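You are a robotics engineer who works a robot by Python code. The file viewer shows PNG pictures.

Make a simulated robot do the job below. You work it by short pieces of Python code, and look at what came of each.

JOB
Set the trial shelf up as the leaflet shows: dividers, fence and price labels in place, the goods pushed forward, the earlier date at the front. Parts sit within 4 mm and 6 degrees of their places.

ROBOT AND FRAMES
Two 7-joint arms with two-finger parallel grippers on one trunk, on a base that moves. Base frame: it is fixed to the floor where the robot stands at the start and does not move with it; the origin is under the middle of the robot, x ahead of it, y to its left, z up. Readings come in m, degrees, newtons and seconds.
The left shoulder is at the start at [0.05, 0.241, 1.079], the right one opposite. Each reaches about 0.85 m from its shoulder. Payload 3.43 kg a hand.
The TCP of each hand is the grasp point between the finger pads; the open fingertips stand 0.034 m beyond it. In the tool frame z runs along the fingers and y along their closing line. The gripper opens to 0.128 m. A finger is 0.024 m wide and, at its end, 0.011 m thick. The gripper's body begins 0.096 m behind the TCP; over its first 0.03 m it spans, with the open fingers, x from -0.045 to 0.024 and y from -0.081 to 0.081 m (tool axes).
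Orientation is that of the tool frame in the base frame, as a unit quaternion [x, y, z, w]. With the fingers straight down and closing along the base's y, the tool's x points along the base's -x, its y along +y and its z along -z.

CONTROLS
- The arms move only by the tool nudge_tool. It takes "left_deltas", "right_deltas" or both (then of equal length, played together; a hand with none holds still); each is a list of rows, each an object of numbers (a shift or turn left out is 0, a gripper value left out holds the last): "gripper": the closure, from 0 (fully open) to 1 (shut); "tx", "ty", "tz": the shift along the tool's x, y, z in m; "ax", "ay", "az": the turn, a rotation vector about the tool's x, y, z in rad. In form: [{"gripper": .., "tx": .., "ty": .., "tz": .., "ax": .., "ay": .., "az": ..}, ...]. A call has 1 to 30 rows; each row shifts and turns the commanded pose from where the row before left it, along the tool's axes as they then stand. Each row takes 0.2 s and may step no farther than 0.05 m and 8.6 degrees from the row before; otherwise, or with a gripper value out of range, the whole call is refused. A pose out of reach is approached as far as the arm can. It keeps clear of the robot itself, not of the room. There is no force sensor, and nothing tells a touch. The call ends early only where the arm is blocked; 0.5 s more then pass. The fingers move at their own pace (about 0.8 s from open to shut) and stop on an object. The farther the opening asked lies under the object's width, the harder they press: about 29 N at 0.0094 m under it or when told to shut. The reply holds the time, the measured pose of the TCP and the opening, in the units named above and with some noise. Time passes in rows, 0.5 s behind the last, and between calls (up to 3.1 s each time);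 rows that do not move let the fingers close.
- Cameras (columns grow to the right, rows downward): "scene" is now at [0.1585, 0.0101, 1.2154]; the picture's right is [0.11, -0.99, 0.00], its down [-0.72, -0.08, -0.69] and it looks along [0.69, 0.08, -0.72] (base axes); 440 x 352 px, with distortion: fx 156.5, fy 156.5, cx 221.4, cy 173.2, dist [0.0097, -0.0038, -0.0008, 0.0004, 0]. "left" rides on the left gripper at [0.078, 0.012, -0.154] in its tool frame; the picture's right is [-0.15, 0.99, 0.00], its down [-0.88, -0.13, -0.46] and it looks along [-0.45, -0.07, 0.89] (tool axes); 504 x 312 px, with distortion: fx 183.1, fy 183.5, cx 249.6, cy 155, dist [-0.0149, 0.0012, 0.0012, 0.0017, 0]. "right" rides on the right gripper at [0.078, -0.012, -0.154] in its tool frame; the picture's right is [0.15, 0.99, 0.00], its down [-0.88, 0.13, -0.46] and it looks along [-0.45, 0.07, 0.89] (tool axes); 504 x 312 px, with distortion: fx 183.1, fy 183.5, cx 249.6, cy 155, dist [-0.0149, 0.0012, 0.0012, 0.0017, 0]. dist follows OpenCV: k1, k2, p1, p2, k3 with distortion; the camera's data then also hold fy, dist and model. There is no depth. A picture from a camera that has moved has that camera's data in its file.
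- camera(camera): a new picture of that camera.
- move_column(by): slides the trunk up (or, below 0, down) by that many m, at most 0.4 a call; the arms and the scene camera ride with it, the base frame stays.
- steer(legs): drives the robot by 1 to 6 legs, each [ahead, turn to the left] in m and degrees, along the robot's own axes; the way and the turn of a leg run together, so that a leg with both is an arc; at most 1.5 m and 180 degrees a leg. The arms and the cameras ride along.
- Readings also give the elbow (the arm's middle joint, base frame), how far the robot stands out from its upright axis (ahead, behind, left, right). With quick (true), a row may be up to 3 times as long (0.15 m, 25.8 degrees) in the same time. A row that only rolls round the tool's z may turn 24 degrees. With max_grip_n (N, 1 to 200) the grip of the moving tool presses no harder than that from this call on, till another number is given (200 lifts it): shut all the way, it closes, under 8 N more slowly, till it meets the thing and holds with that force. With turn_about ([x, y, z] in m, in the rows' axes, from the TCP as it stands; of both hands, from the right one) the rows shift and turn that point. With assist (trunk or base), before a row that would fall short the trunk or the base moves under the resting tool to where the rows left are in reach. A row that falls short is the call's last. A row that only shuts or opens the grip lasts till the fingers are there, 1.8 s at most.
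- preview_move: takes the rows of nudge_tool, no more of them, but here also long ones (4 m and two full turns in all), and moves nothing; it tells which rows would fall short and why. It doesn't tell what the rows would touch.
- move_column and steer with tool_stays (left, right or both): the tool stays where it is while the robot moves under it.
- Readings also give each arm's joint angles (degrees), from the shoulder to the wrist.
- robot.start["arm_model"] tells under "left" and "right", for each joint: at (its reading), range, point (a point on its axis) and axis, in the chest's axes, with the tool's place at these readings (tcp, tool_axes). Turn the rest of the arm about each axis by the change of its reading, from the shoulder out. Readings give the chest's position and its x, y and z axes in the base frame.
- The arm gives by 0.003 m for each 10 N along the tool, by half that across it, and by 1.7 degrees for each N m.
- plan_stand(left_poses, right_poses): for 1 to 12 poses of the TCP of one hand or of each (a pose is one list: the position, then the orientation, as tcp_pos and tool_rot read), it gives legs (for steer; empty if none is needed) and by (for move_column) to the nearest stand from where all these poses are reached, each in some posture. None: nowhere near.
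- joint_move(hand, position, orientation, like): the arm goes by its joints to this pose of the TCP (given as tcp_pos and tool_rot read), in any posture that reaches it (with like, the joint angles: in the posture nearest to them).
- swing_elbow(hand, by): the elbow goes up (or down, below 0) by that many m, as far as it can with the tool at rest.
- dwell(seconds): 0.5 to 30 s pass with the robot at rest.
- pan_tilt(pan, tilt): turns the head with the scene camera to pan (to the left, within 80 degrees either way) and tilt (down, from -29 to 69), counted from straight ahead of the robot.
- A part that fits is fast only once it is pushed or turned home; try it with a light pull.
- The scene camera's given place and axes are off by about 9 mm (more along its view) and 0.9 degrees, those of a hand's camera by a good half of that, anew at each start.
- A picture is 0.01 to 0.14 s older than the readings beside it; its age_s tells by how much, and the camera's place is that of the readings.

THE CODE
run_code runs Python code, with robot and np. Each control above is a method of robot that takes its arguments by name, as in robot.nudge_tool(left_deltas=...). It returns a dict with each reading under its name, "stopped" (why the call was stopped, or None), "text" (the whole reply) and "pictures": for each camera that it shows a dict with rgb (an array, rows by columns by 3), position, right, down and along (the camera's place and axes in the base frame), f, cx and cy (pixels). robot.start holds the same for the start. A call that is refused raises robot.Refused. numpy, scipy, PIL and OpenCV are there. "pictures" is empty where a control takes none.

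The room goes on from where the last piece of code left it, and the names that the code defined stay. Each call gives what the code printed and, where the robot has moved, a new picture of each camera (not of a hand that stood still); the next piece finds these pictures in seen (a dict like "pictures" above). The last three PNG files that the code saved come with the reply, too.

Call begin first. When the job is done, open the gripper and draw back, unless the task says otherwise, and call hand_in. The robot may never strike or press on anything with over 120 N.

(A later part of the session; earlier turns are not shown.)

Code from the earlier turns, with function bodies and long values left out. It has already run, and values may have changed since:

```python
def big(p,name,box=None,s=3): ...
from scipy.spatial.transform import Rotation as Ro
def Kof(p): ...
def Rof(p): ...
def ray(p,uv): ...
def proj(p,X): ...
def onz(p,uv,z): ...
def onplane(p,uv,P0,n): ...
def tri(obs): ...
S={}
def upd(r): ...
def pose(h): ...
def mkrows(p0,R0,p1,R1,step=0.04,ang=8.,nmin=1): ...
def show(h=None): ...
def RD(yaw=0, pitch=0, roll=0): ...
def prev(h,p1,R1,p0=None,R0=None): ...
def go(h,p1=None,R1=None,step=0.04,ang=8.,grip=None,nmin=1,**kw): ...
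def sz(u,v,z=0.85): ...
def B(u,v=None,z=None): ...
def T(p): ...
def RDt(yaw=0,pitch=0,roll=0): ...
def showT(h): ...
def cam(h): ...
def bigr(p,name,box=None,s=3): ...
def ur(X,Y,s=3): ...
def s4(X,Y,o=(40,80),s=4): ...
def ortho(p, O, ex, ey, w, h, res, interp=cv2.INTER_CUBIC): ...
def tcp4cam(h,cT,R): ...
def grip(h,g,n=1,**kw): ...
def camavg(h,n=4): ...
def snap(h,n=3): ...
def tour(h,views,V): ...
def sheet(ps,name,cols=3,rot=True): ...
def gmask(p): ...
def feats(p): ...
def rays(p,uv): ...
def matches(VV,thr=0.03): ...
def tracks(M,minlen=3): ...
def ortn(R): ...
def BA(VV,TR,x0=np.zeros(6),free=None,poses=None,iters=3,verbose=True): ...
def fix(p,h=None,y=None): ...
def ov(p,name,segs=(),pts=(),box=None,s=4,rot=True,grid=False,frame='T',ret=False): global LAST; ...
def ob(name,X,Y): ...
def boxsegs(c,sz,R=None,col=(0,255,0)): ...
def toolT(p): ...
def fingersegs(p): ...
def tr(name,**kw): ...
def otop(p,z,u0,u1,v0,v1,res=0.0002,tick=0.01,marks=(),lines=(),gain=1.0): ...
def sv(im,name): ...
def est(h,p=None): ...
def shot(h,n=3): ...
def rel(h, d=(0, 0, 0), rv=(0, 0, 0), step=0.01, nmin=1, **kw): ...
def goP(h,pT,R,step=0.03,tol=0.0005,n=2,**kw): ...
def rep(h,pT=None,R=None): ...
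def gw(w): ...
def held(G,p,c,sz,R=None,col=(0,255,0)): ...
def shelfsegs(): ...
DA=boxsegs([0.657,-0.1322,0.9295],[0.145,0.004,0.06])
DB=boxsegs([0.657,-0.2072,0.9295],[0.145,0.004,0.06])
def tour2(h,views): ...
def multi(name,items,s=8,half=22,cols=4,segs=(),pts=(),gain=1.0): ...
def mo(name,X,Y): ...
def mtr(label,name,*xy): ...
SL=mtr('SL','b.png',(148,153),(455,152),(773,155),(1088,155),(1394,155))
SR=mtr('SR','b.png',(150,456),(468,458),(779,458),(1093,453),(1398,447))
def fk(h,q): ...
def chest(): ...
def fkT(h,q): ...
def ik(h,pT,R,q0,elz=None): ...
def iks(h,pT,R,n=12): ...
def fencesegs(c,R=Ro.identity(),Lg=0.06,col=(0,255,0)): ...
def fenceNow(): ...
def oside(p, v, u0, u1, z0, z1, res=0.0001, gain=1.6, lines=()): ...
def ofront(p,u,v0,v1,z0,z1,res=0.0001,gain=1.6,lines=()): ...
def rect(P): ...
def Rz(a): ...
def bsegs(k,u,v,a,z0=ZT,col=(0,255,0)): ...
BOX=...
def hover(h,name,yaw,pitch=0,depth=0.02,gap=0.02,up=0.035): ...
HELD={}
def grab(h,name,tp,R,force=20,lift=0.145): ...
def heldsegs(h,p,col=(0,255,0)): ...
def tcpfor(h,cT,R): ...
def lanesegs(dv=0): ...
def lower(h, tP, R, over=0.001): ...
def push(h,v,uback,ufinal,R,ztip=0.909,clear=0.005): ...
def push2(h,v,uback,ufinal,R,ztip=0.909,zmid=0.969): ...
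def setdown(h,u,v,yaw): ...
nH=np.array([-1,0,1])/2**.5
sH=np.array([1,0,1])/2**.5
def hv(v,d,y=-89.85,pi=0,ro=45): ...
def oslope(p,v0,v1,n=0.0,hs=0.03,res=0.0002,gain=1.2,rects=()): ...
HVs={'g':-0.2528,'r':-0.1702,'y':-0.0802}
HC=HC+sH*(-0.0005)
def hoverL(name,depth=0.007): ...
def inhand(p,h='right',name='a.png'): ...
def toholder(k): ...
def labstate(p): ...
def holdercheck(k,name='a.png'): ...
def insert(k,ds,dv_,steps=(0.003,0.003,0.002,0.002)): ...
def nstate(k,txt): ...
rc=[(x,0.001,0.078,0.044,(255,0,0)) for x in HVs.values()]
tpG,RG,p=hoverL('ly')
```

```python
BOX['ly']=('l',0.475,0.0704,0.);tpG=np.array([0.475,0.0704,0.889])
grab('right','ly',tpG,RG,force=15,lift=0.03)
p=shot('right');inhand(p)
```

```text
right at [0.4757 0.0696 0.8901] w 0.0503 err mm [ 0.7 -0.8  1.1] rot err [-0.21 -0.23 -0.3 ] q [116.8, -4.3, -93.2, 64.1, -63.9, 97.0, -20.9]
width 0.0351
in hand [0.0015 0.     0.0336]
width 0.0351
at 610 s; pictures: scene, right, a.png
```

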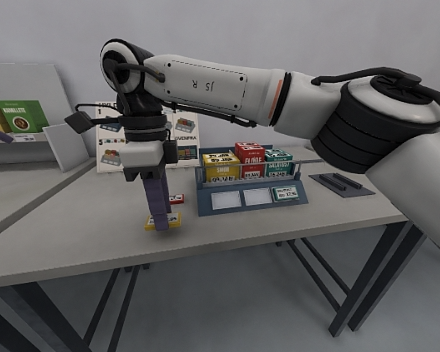

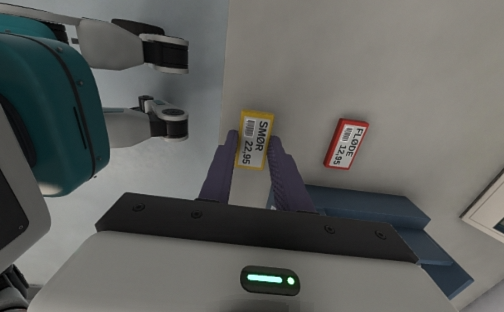

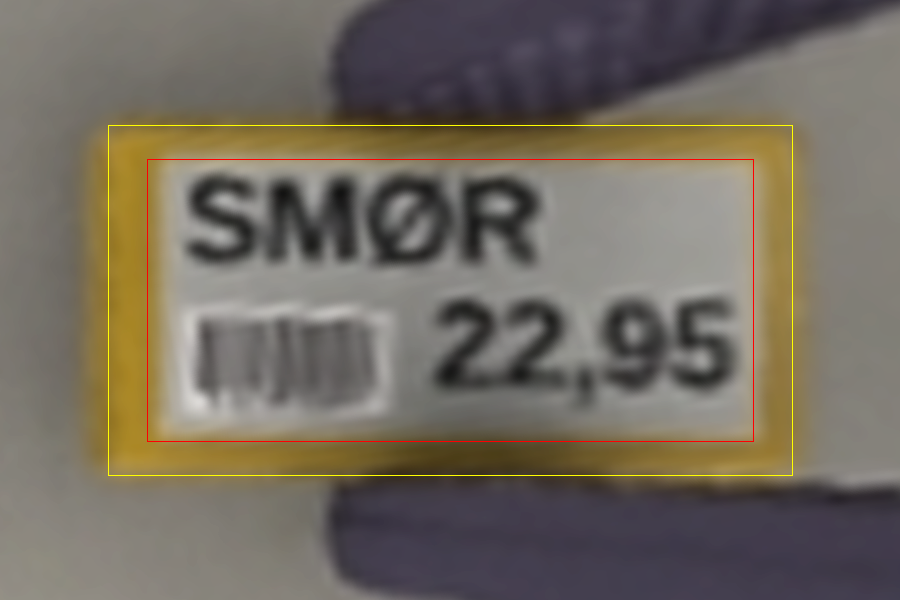

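```python
HELD['right']['c']=HELD['right']['c']+[-0.0009,0.0002,0]
HC=HC+sH*0.0005
tH=toholder('y');p=holdercheck('y')
```

```text
every row is in reach
right at [ 0.499  -0.0798  0.9178] w 0.0351 err mm [-0.8  1.   0.3] rot err [ 0.08 -0.07  0.12] q [130.8, 29.0, -102.0, 121.3, -100.7, 79.5, 3.2]
right at [ 0.5083 -0.082   0.9093] w 0.0351 err mm [ 0.1 -1.2  0.3] rot err [0.25 0.17 0.1 ] q [129.3, 29.2, -102.9, 120.7, -102.4, 78.5, 2.9]
label dv -1.0 s 0.2 n 9.2
at 616 s; pictures: scene, right, a.png
```

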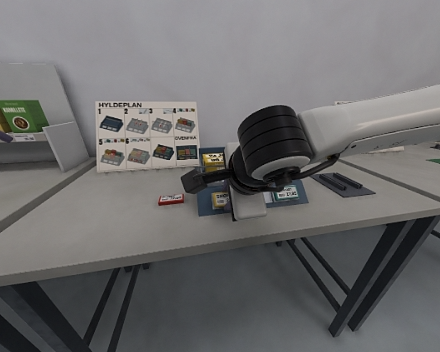

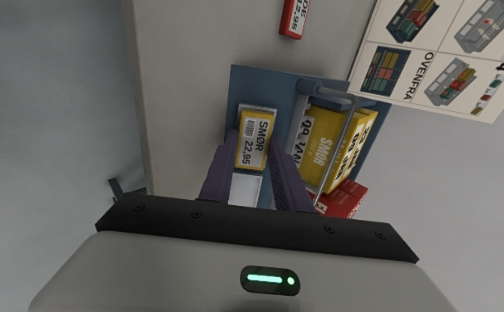

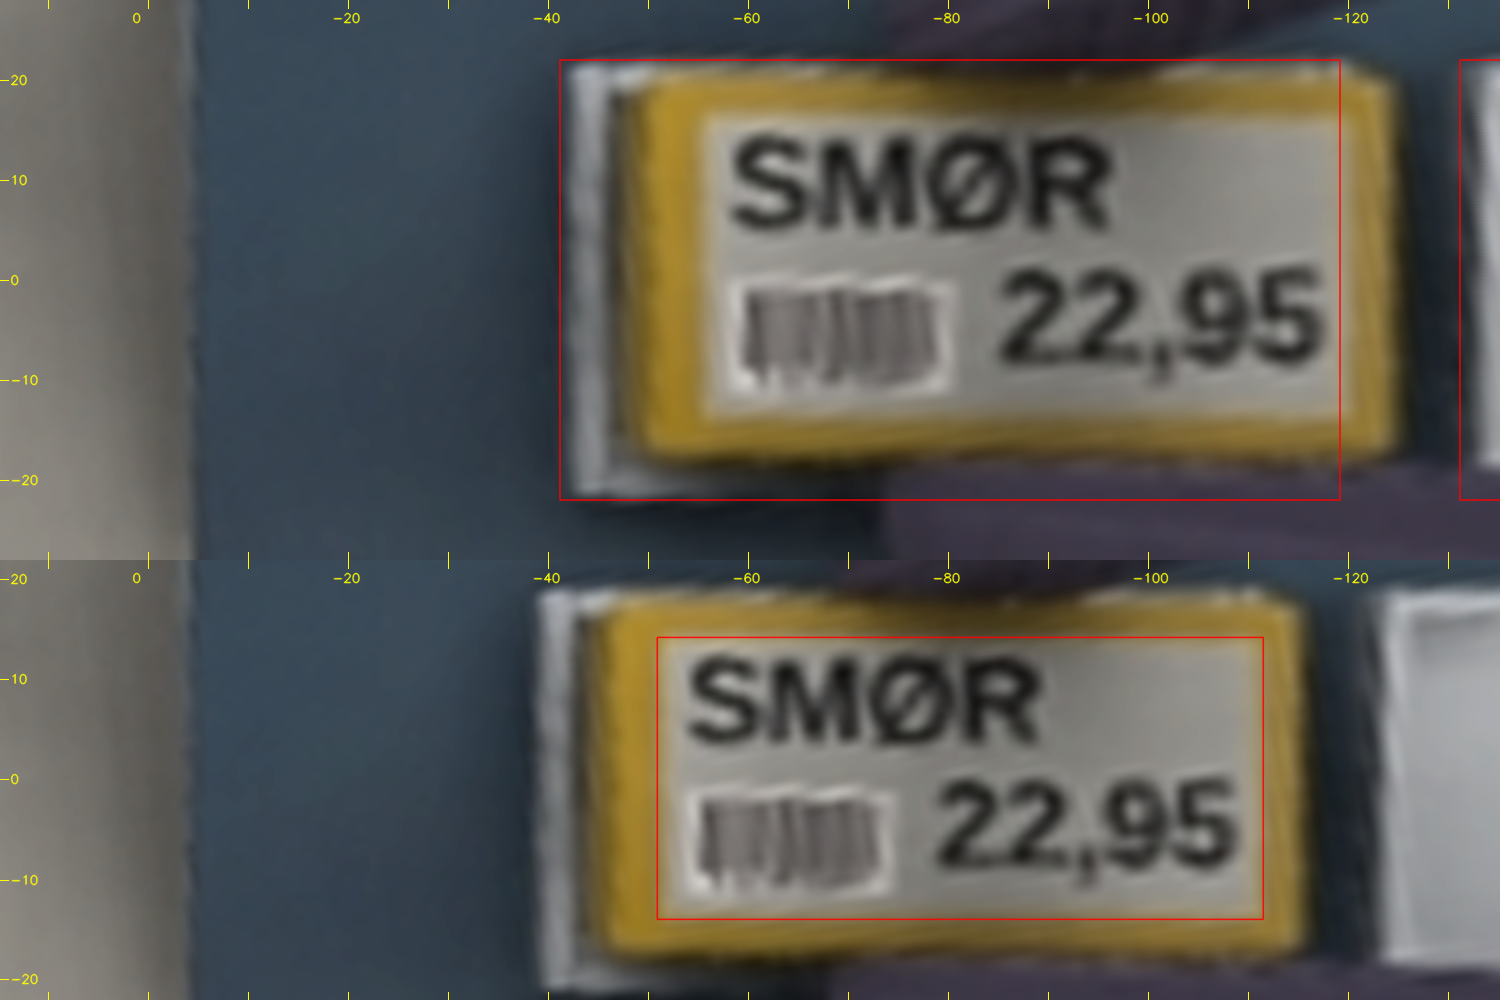

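```python
insert('y',-0.0002,-0.0001)
rel('right',nH*0.004,step=0.001);nstate('y','out 4')
rel('right',nH*0.002,step=0.0005);nstate('y','out 6')
p=holdercheck('y')
```

```text
in by 0.003 -> dv -0.4 s 0.1 n 6.3 0.0351
in by 0.003 -> dv 0.5 s -0.8 n 5.0 0.0351
in by 0.002 -> dv 0.5 s -0.6 n 5.0 0.0351
in by 0.002 -> dv 0.5 s -0.6 n 5.0 0.0352
out 4 dv 0.2 s -0.4 n 4.9
out 6 dv 0.3 s -0.6 n 4.8
label dv 0.3 s -0.6 n 4.8
at 623 s; pictures: scene, right, a.png
```

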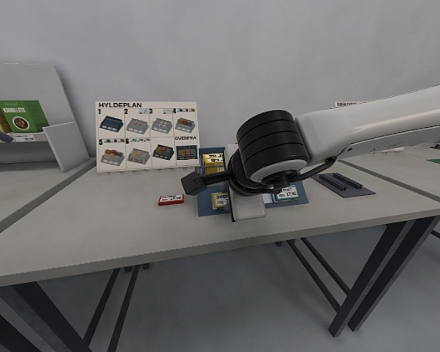

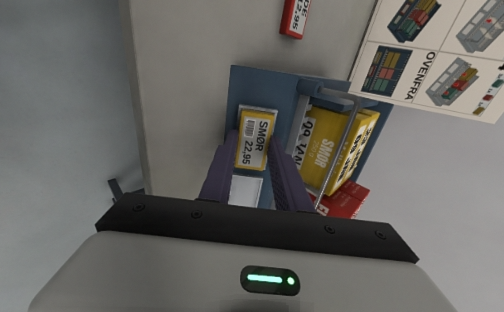

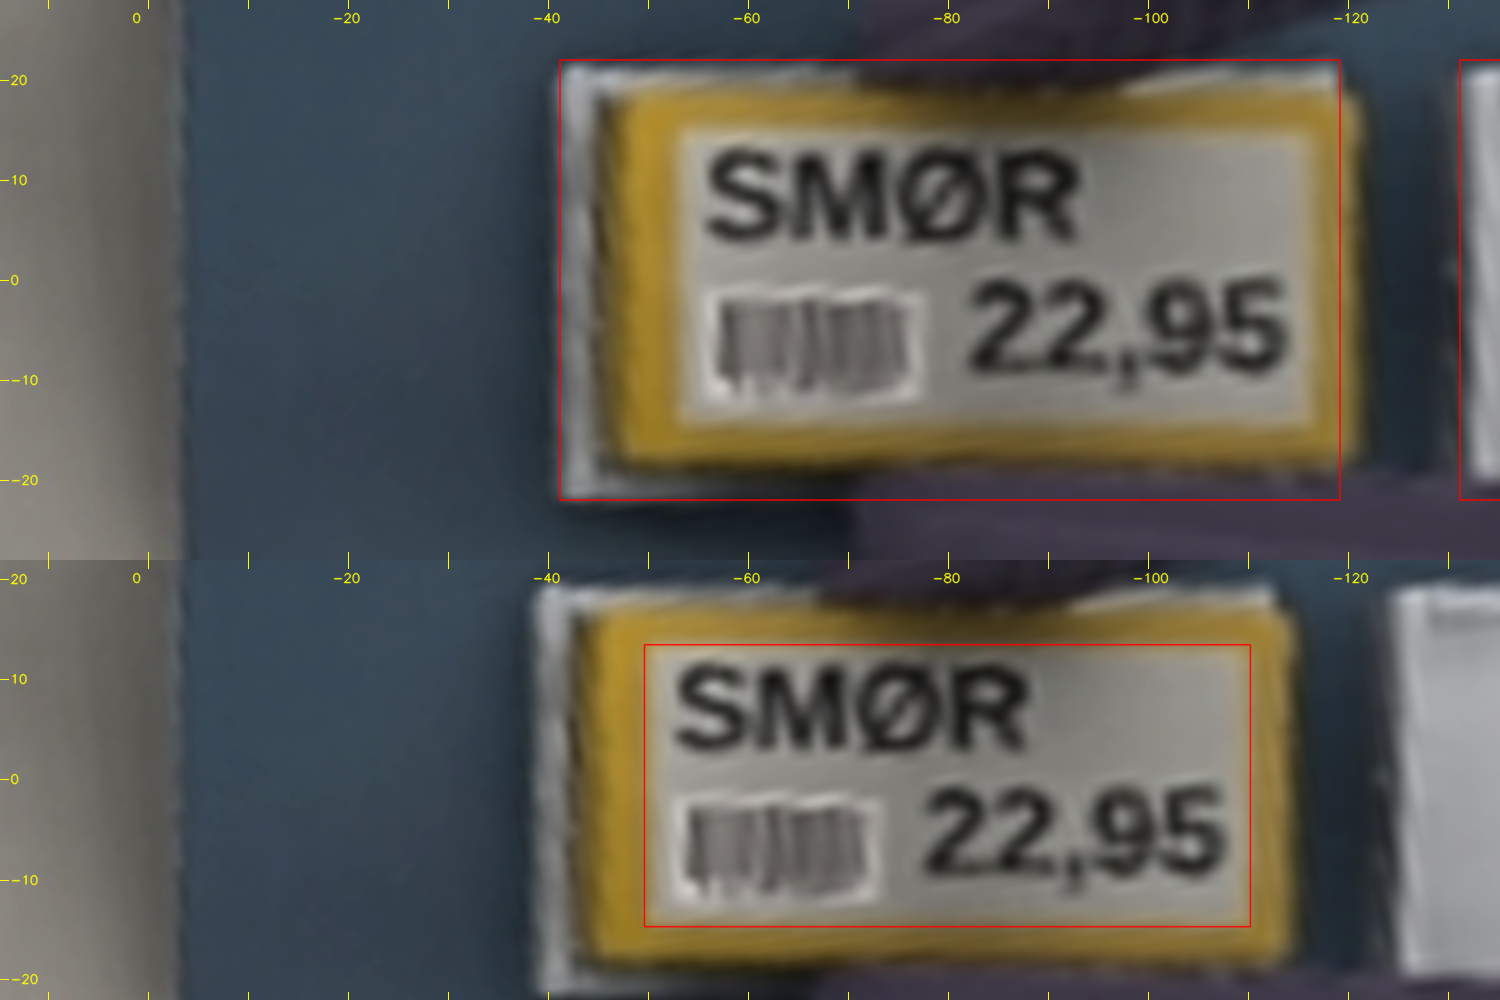

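```python
rel('right',nH*0.002,step=0.0005);nstate('y','out 8')
p=holdercheck('y')
```

```text
out 8 dv 0.2 s -0.5 n 4.8
label dv 0.2 s -0.5 n 4.8
at 624 s; pictures: scene, a.png
```

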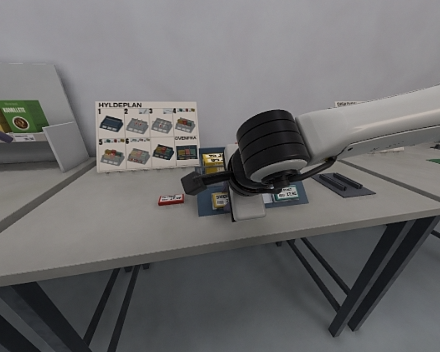

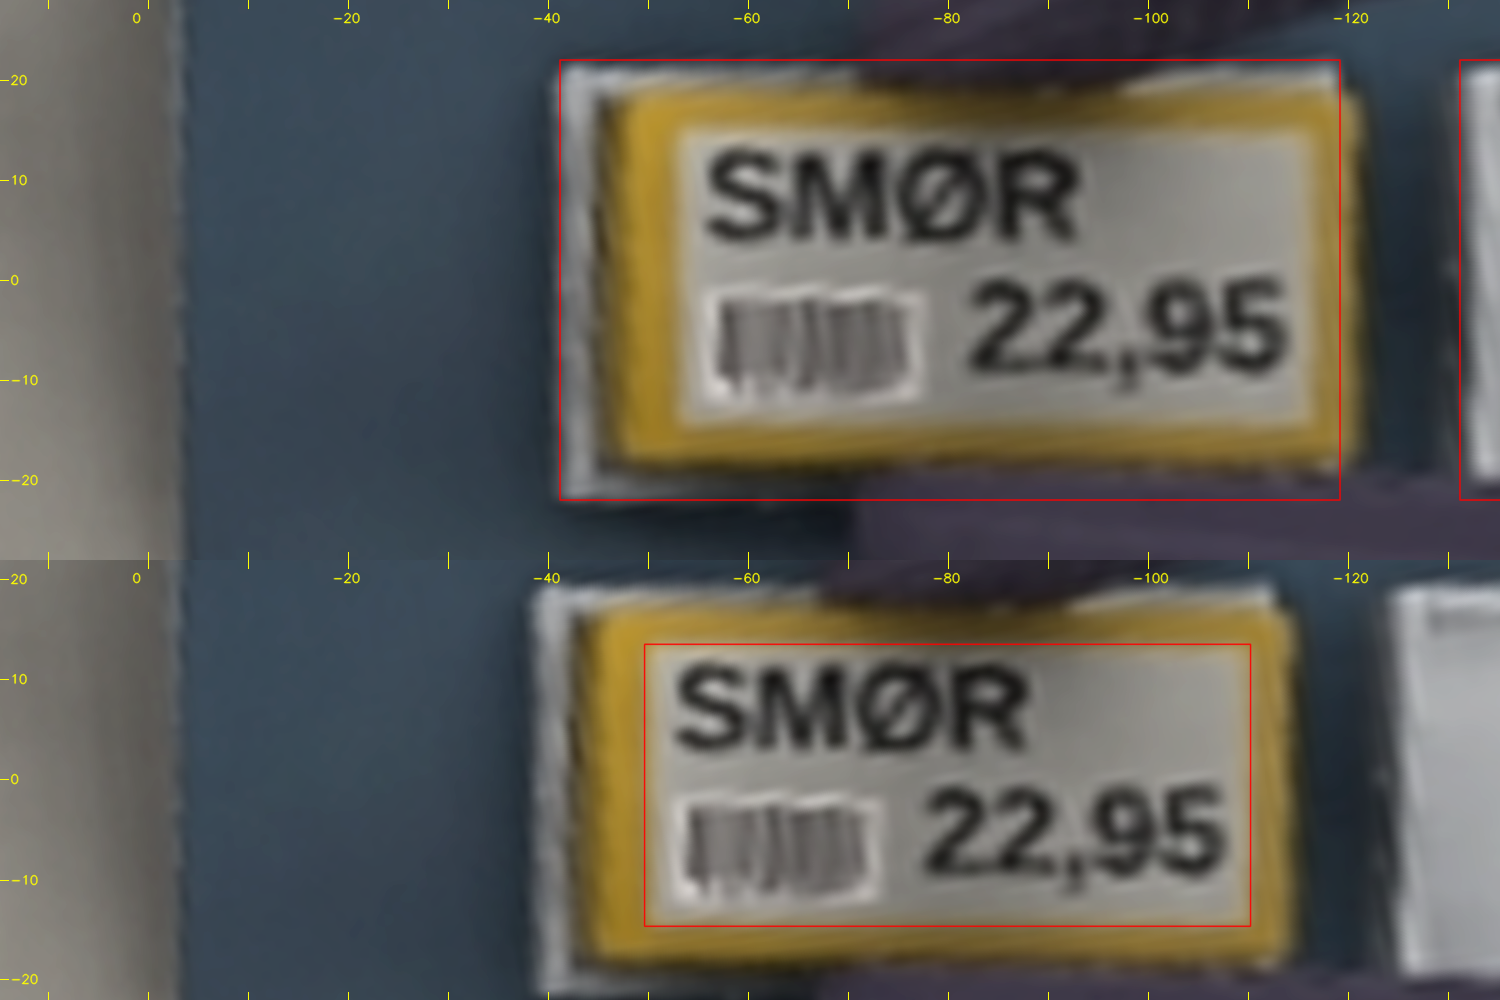

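```python
rel('right',-nH*0.0025,step=0.001)
grip('right',gw(0.046),2)
rel('right',nH*0.04,step=0.01)
p=shot('right')
rc=[(x,0.0,0.078,0.044,(255,0,0)) for x in HVs.values()]
sv(np.vstack([oslope(p,-0.16,-0.01,res=0.0001,rects=rc,hs=0.028),oslope(p,-0.16,-0.01,n=0.009,res=0.0001,rects=[(HVs['y'],0.0,0.0606,0.0282,(255,0,0))],hs=0.022)]),'c.png')
go('right',B(0.46,-0.04,0.96),RDt(-90,0,20))
go('right',B(0.46,0.07,0.96),RDt(-90))
r=upd(robot.steer(legs=[[0.08,0]]));print(r['stopped'],T(S['chest position']));showT('right');showT('left')
k,u,v,a=BOX['lr'];RG=RDt(-90)
print(prev('right',B(u,v,0.91),RG))
go('right',B(u,v,0.94),RG,grip=gw(0.05))
goP('right',[u,v,0.909],RG,step=0.02)
p=shot('right');sv(otop(p,0.862,0.575,0.625,0.02,0.12,res=0.0001,gain=1.2),'b.png')
```

```text
None [ 0.105  -0.0007  0.9437]
right T [0.538  0.0669 0.9613] x [-0.003  1.     0.003] z [ 0.     0.003 -1.   ] w 0.0461 q [124.4, -5.9, -91.6, 57.6, -57.7, 103.3, -23.6] el [ 0.408 -0.19   1.115] chestz 0.9437
left T [0.548  0.3593 1.0395] x [-0.466 -0.815 -0.343] z [ 0.688 -0.09  -0.721] w 0.1282 q [113.3, 74.3, -59.8, 110.8, -87.3, 98.9, -89.1] el [0.247 0.534 0.992] chestz 0.9437
every row is in reach
right at [0.5999 0.0694 0.9076] w 0.0501 err mm [-0.3 -0.3 -1.4] rot err [ 0.17 -0.03  0.1 ] q [116.8, -11.1, -95.8, 44.5, -63.5, 100.9, -33.7]
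at 634 s; pictures: scene, right, left, c.png, b.png
```

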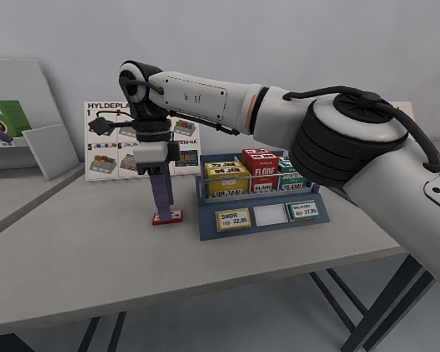

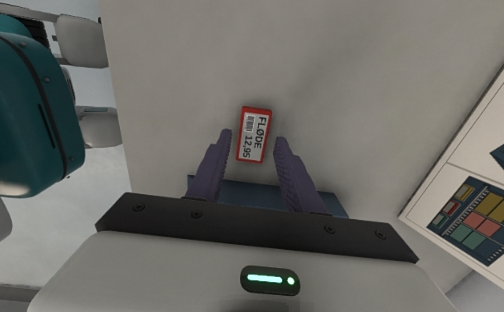

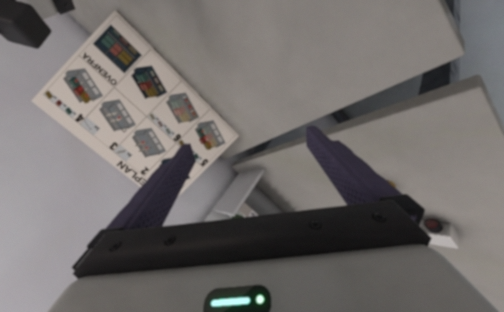

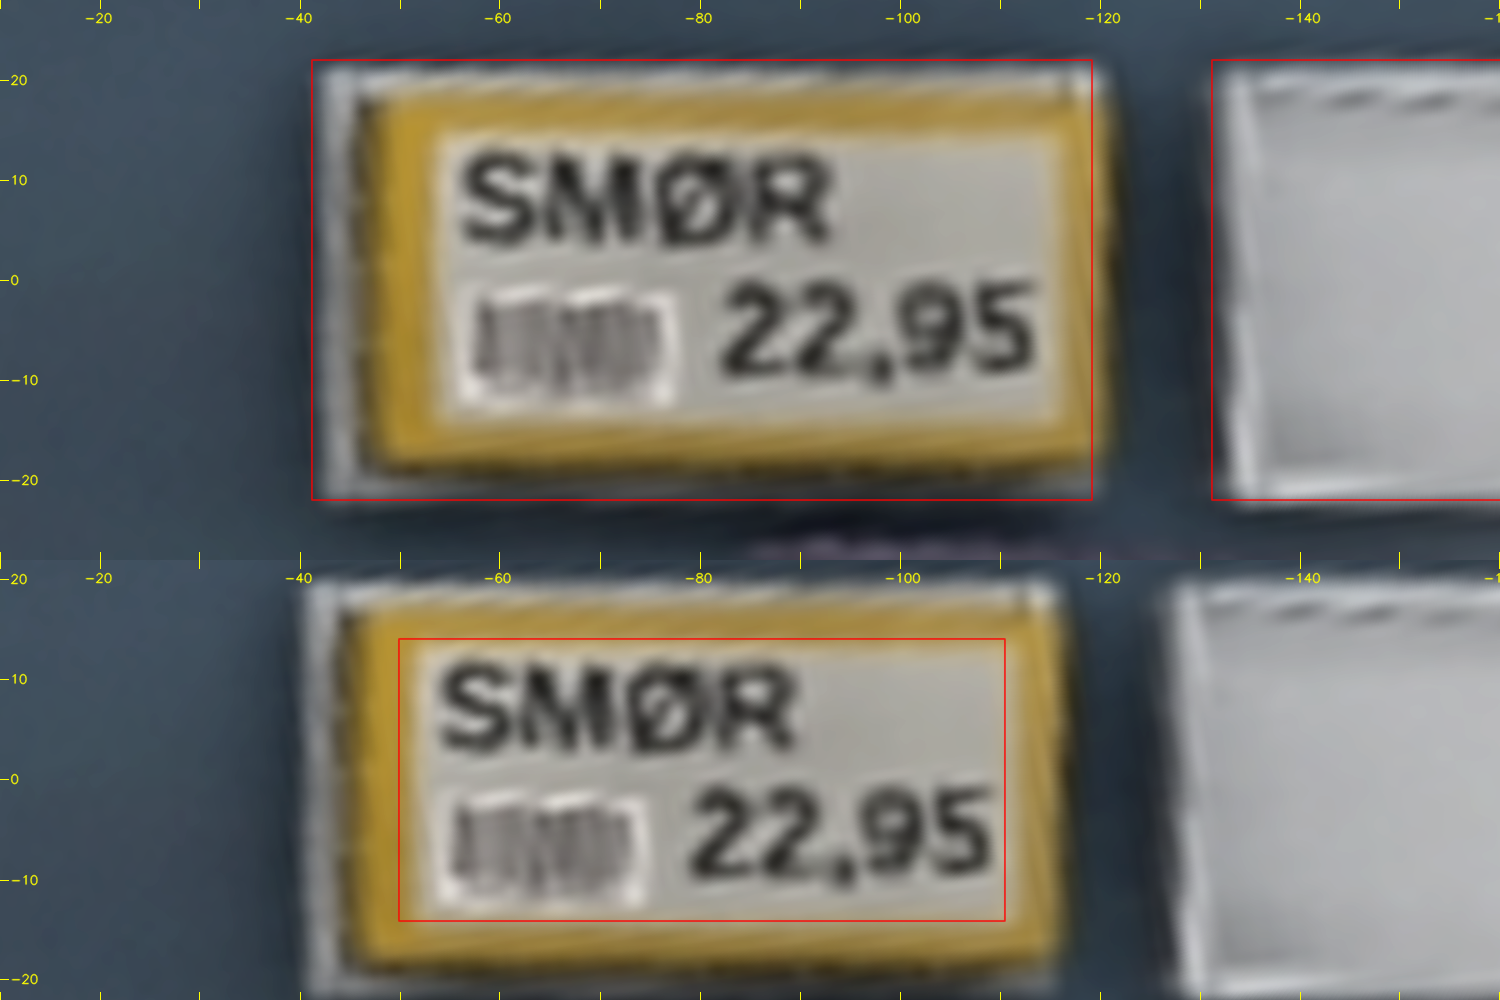

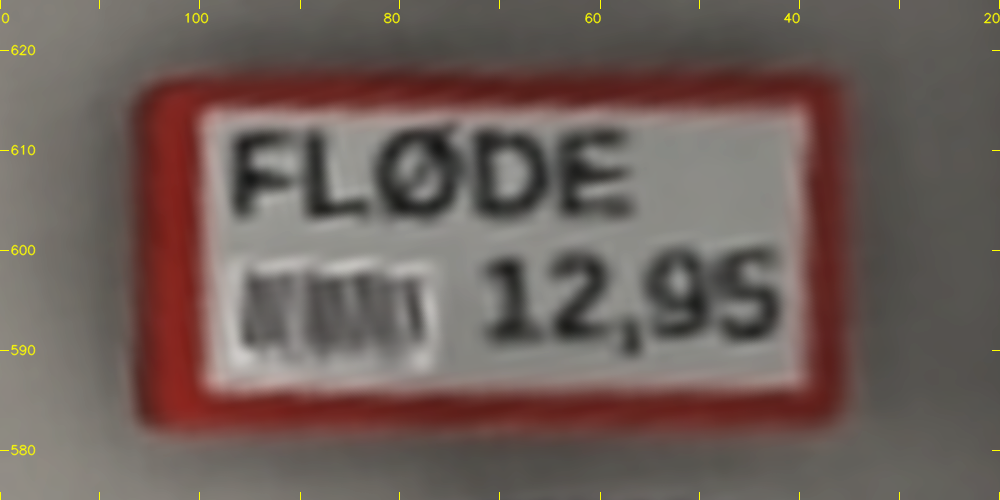

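```python
BOX['lr']=('l',0.6002,0.0695,0.);tpG=np.array([0.6002,0.0695,0.889])
grab('right','lr',tpG,RG,force=15,lift=0.03)
go('right',B(0.55,0.07,0.96),RG,step=0.025)
r=upd(robot.steer(legs=[[-0.08,0]]));print(r['stopped'],T(S['chest position']));showT('right')
p=shot('right');inhand(p)
```

```text
right at [0.6002 0.0694 0.8891] w 0.0501 err mm [ 0.  -0.1  0.1] rot err [0.06 0.01 0.17] q [115.3, -9.9, -96.5, 48.0, -64.2, 98.6, -32.1]
width 0.0353
in hand [-0.0002  0.      0.0327]
width 0.0353
None [0.0248 0.0001 0.9445]
right T [0.4703 0.0724 0.9616] x [ 0.006  1.    -0.001] z [-0.002 -0.001 -1.   ] w 0.0353 q [123.2, -8.7, -91.1, 51.6, -59.6, 105.1, -26.1] el [ 0.329 -0.175  1.107] chestz 0.9445
at 640 s; pictures: scene, right, left, a.png
```

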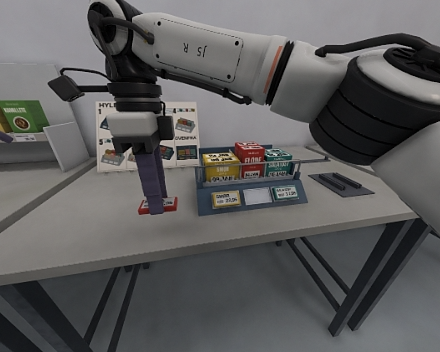

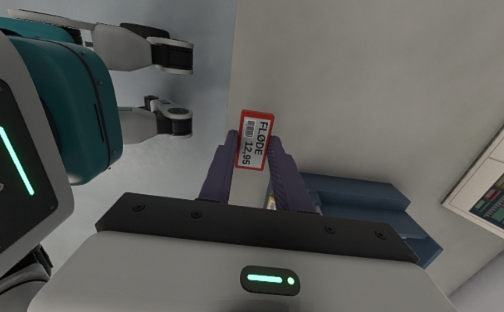

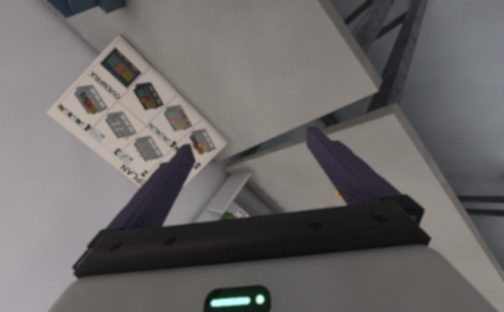

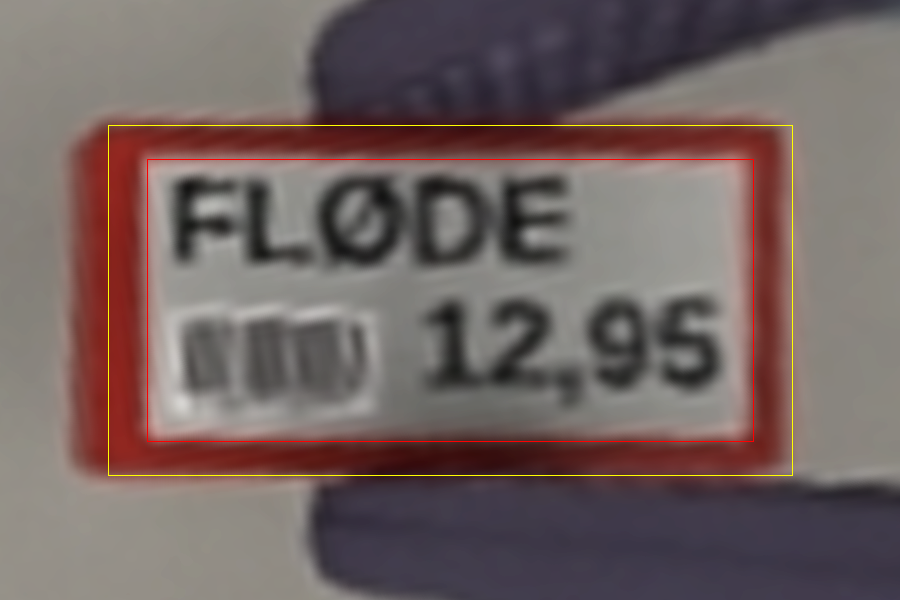

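```python
HELD['right']['c']=HELD['right']['c']+[0.0005,0.0004,0]
tH=toholder('r');p=holdercheck('r')
```

```text
every row is in reach
off by [-0.0019 -0.001  -0.0041] 0.3658611753529642
right at [ 0.4993 -0.1703  0.9173] w 0.0353 err mm [-0.9  0.2  0.6] rot err [ 0.2  -0.08  0.17] q [129.5, 48.0, -101.9, 128.1, -102.9, 79.1, -8.8]
right at [ 0.5082 -0.1695  0.9076] w 0.0353 err mm [-0.5  1.  -0.7] rot err [ 0.11 -0.02 -0.26] q [127.8, 47.1, -102.8, 127.3, -105.0, 78.5, -7.9]
label dv 0.9 s -0.8 n 8.9
at 648 s; pictures: scene, right, a.png
```

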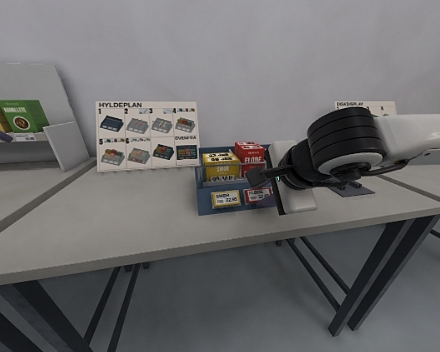

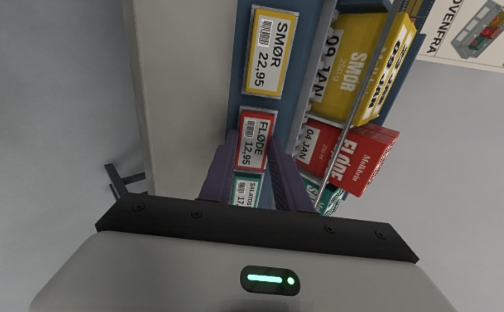

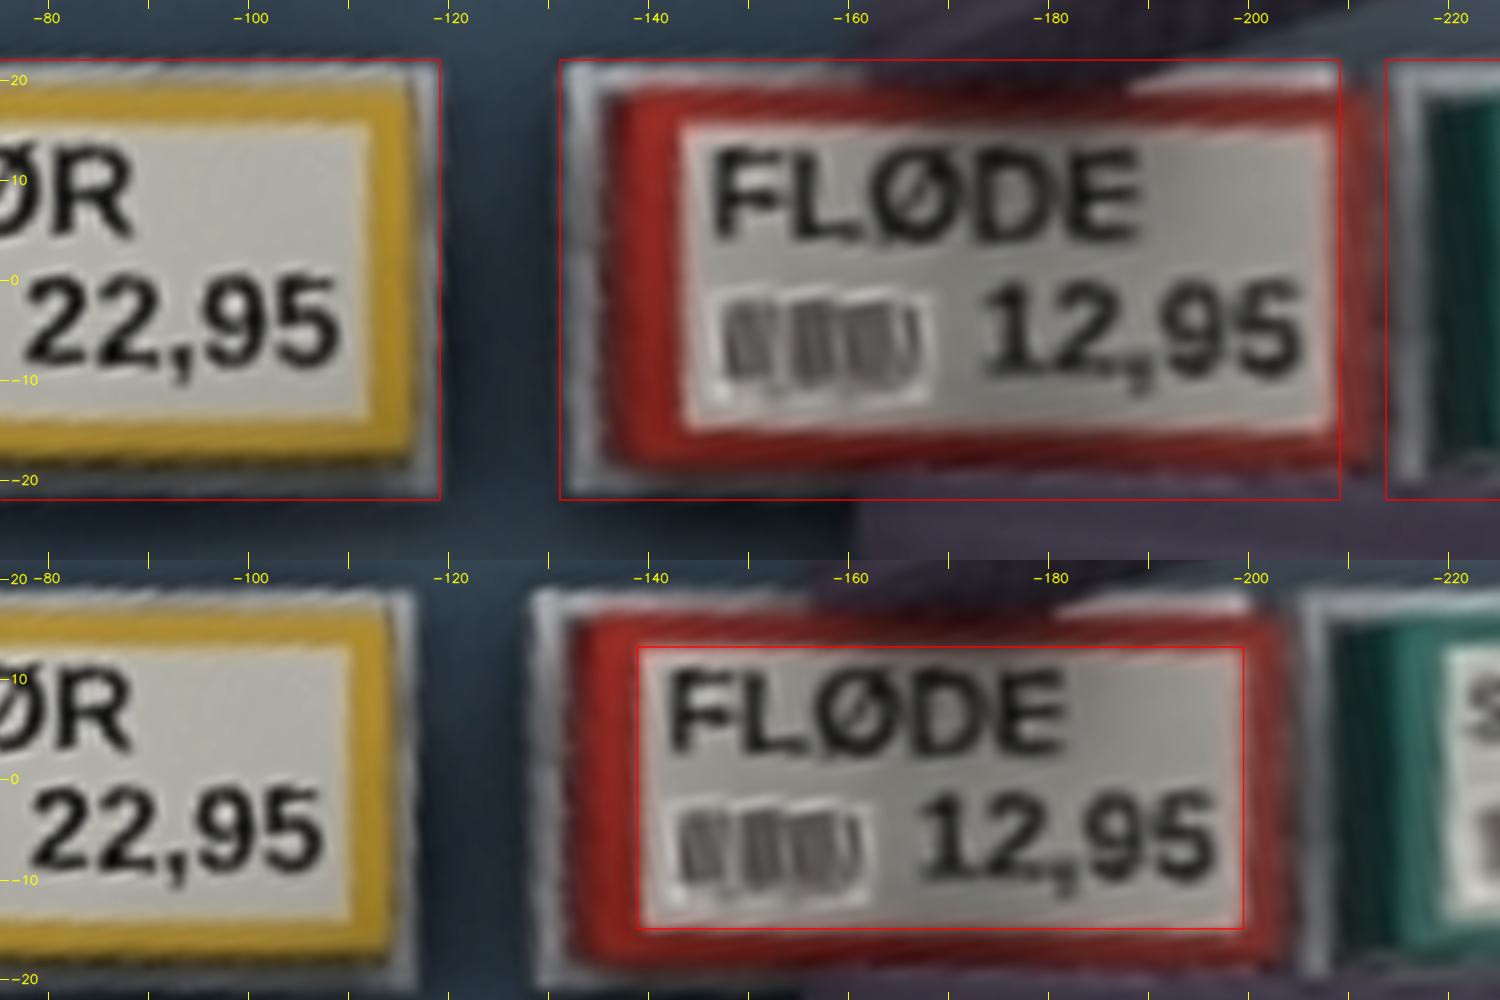

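```python
insert('r',0.0009,-0.0011)
rel('right',nH*0.004,step=0.001);nstate('r','out 4')
rel('right',nH*0.002,step=0.0005);nstate('r','out 6')
rel('right',nH*0.0013,step=0.0005);nstate('r','out 7.3')
p=holdercheck('r')
```

```text
in by 0.003 -> dv -1.2 s 0.3 n 6.0 0.0353
in by 0.003 -> dv -0.7 s -0.3 n 4.3 0.0353
in by 0.002 -> dv -0.8 s 0.8 n 4.3 0.0353
in by 0.002 -> dv -0.7 s 0.8 n 4.3 0.0353
out 4 dv -0.8 s 0.8 n 4.3
out 6 dv -0.8 s 0.8 n 4.3
out 7.3 dv -0.8 s 0.9 n 4.3
label dv -0.8 s 0.9 n 4.3
at 654 s; pictures: scene, right, a.png
```

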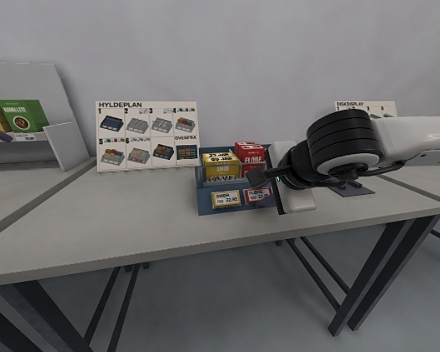

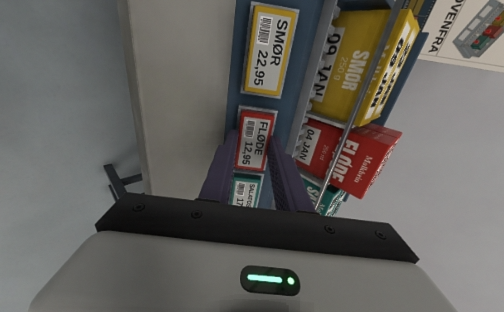

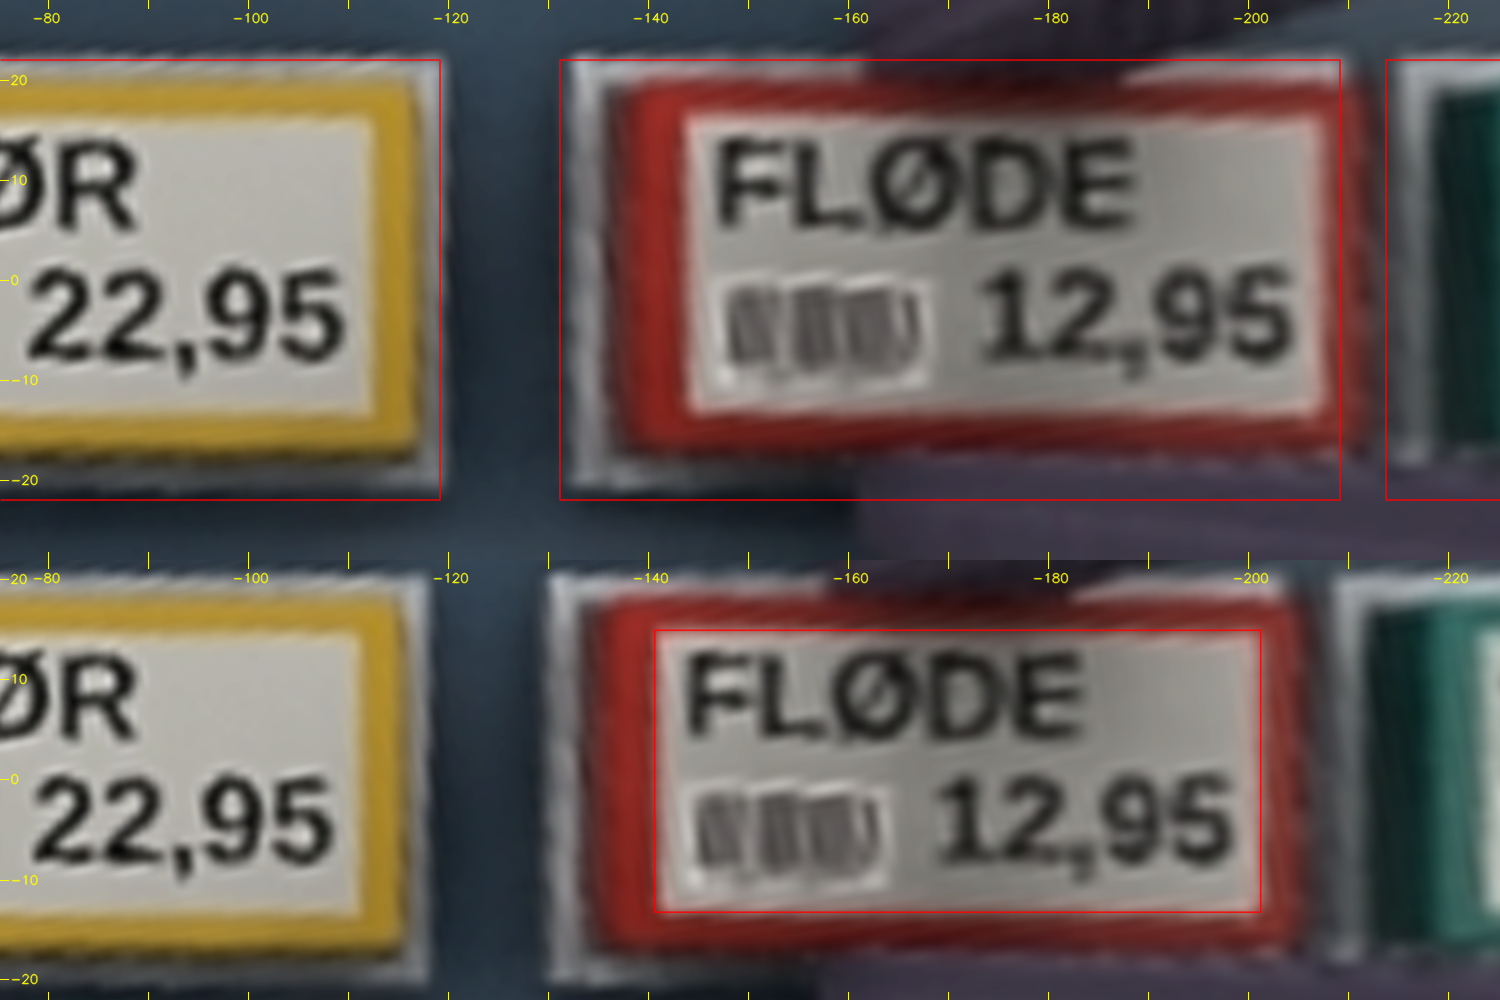

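```python
rel('right',-nH*0.002,step=0.001)
grip('right',gw(0.046),2)
rel('right',nH*0.05,step=0.01)
go('right',B(0.47,-0.22,1.00),RDt(-50,20,30),grip=0)
FI=tour2('right',[(0.51,-0.16,1.02,0,35,0)])
r=upd(robot.pan_tilt(pan=-15,tilt=25))
if FI:
    p=FI[0];FE=fencesegs(np.array([0.5768,-0.1623,0.960]),Ro.from_euler('z',0.15,degrees=True),0.038)
    ov(p,'a.png',box=(130,0,380,210),s=5)
    sv(oslope(p,-0.32,-0.01,n=0.0095,rects=[(v,0.0,0.0606,0.0282,(255,0,0)) for v in HVs.values()],hs=0.027),'b.png')
showT('right')
```

```text
right T [ 0.5086 -0.158   1.0192] x [-0.815  0.001 -0.579] z [ 0.579 -0.012 -0.815] w 0.1281 q [134.6, 38.3, -93.5, 103.3, -82.5, 90.8, -115.4] el [ 0.251 -0.421  1.122] chestz 0.9449
at 662 s; pictures: scene, right, a.png, b.png
```

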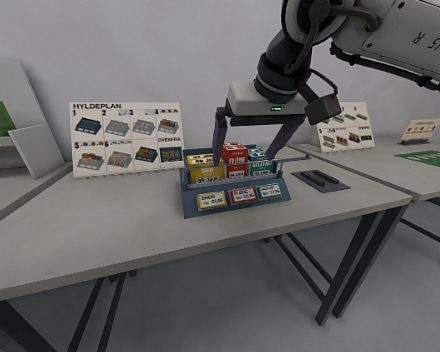

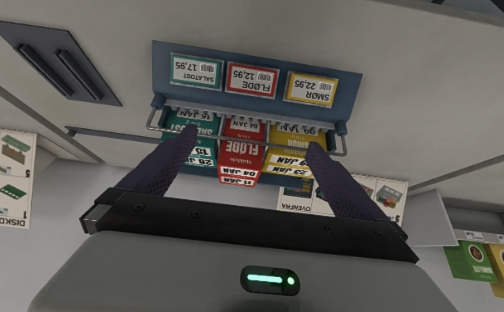

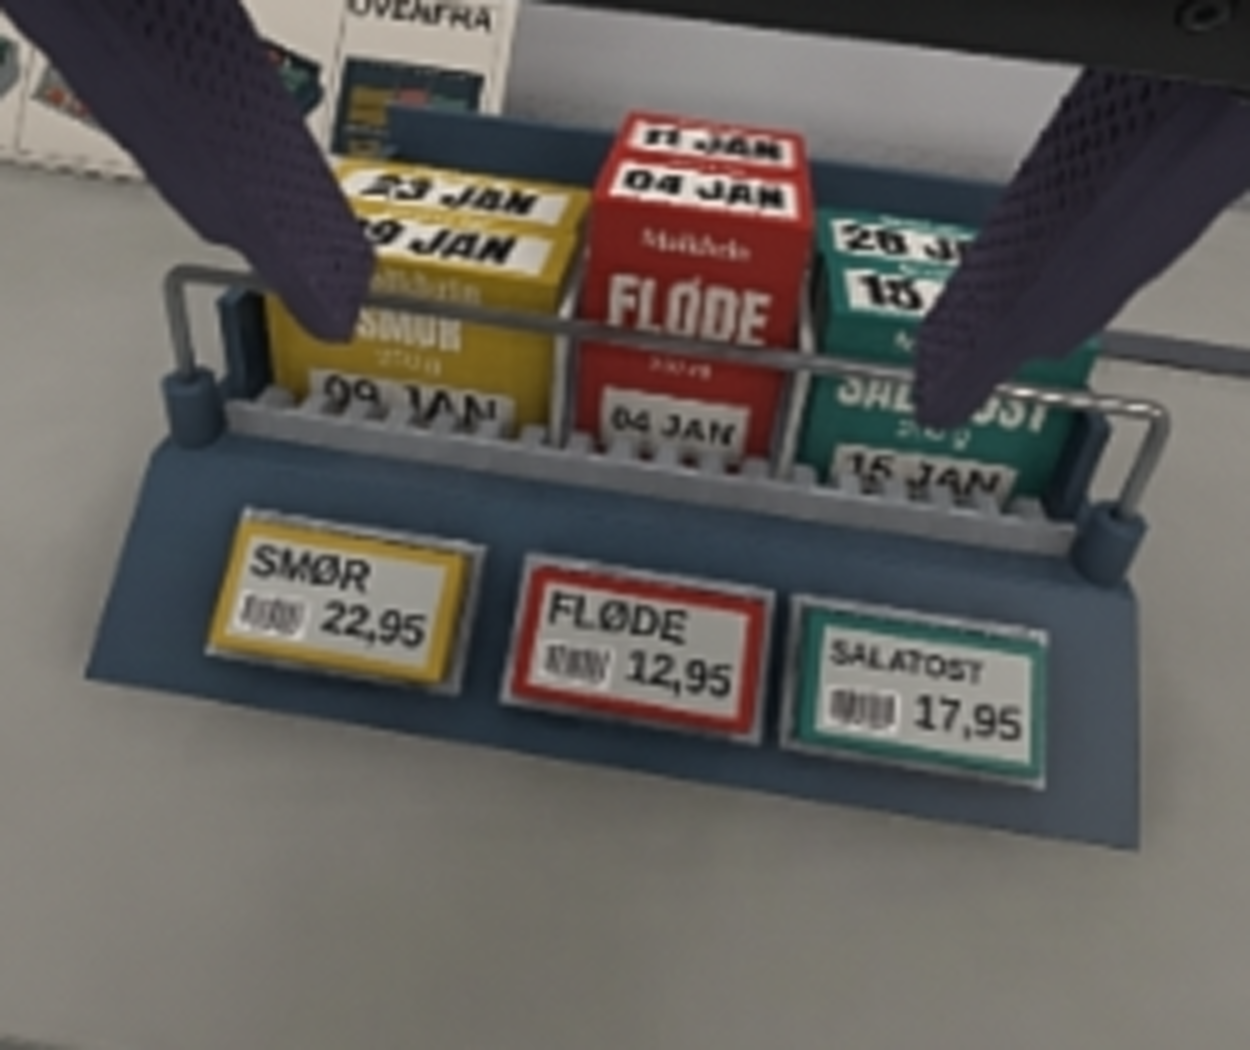

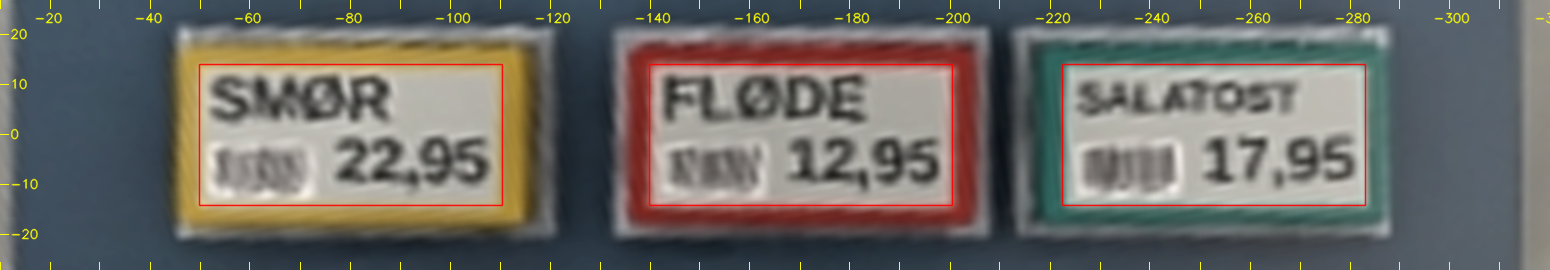

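```python
r=upd(robot.move_column(by=0.25));r=upd(robot.steer(legs=[[0.16,0]]));print(r['stopped'],T(S['chest position']))
r=upd(robot.pan_tilt(pan=-10,tilt=44))
go('right',B(0.66,-0.16,1.15),RDt(0,10))
FI=tour2('right',[(0.652,-0.15,1.06,0,0,0),(0.77,-0.16,1.06,0,0,0),(0.586,-0.12,1.06,-90,0,0),(0.586,-0.30,1.06,-90,0,0)])
mk=[SL[:2],SR[:2]]
sv(np.vstack([otop(q,0.960,0.56,0.60,-0.32,0.0,gain=1.5,marks=mk) for q in (FI[0],FI[2],FI[3])]+[otop(FI[1],0.9595,0.67,0.745,-0.32,0.0,gain=1.5,marks=[(0.726,-0.132),(0.726,-0.207)])]),'a.png')
ov(FI[1],'b.png',shelfsegs()+DA+DB,box=(120,0,390,130),s=5)
```

```text
None [ 0.1849 -0.0019  1.1935]
off by [-0.0013 -0.0013  0.0035] 0.2837079727641726
off by [ 0.0006 -0.0024 -0.0025] 0.7696137105083368
off by [-0.0017  0.0037  0.0004] 0.4787612248614169
at 677 s; pictures: scene, right, left, a.png, b.png
```

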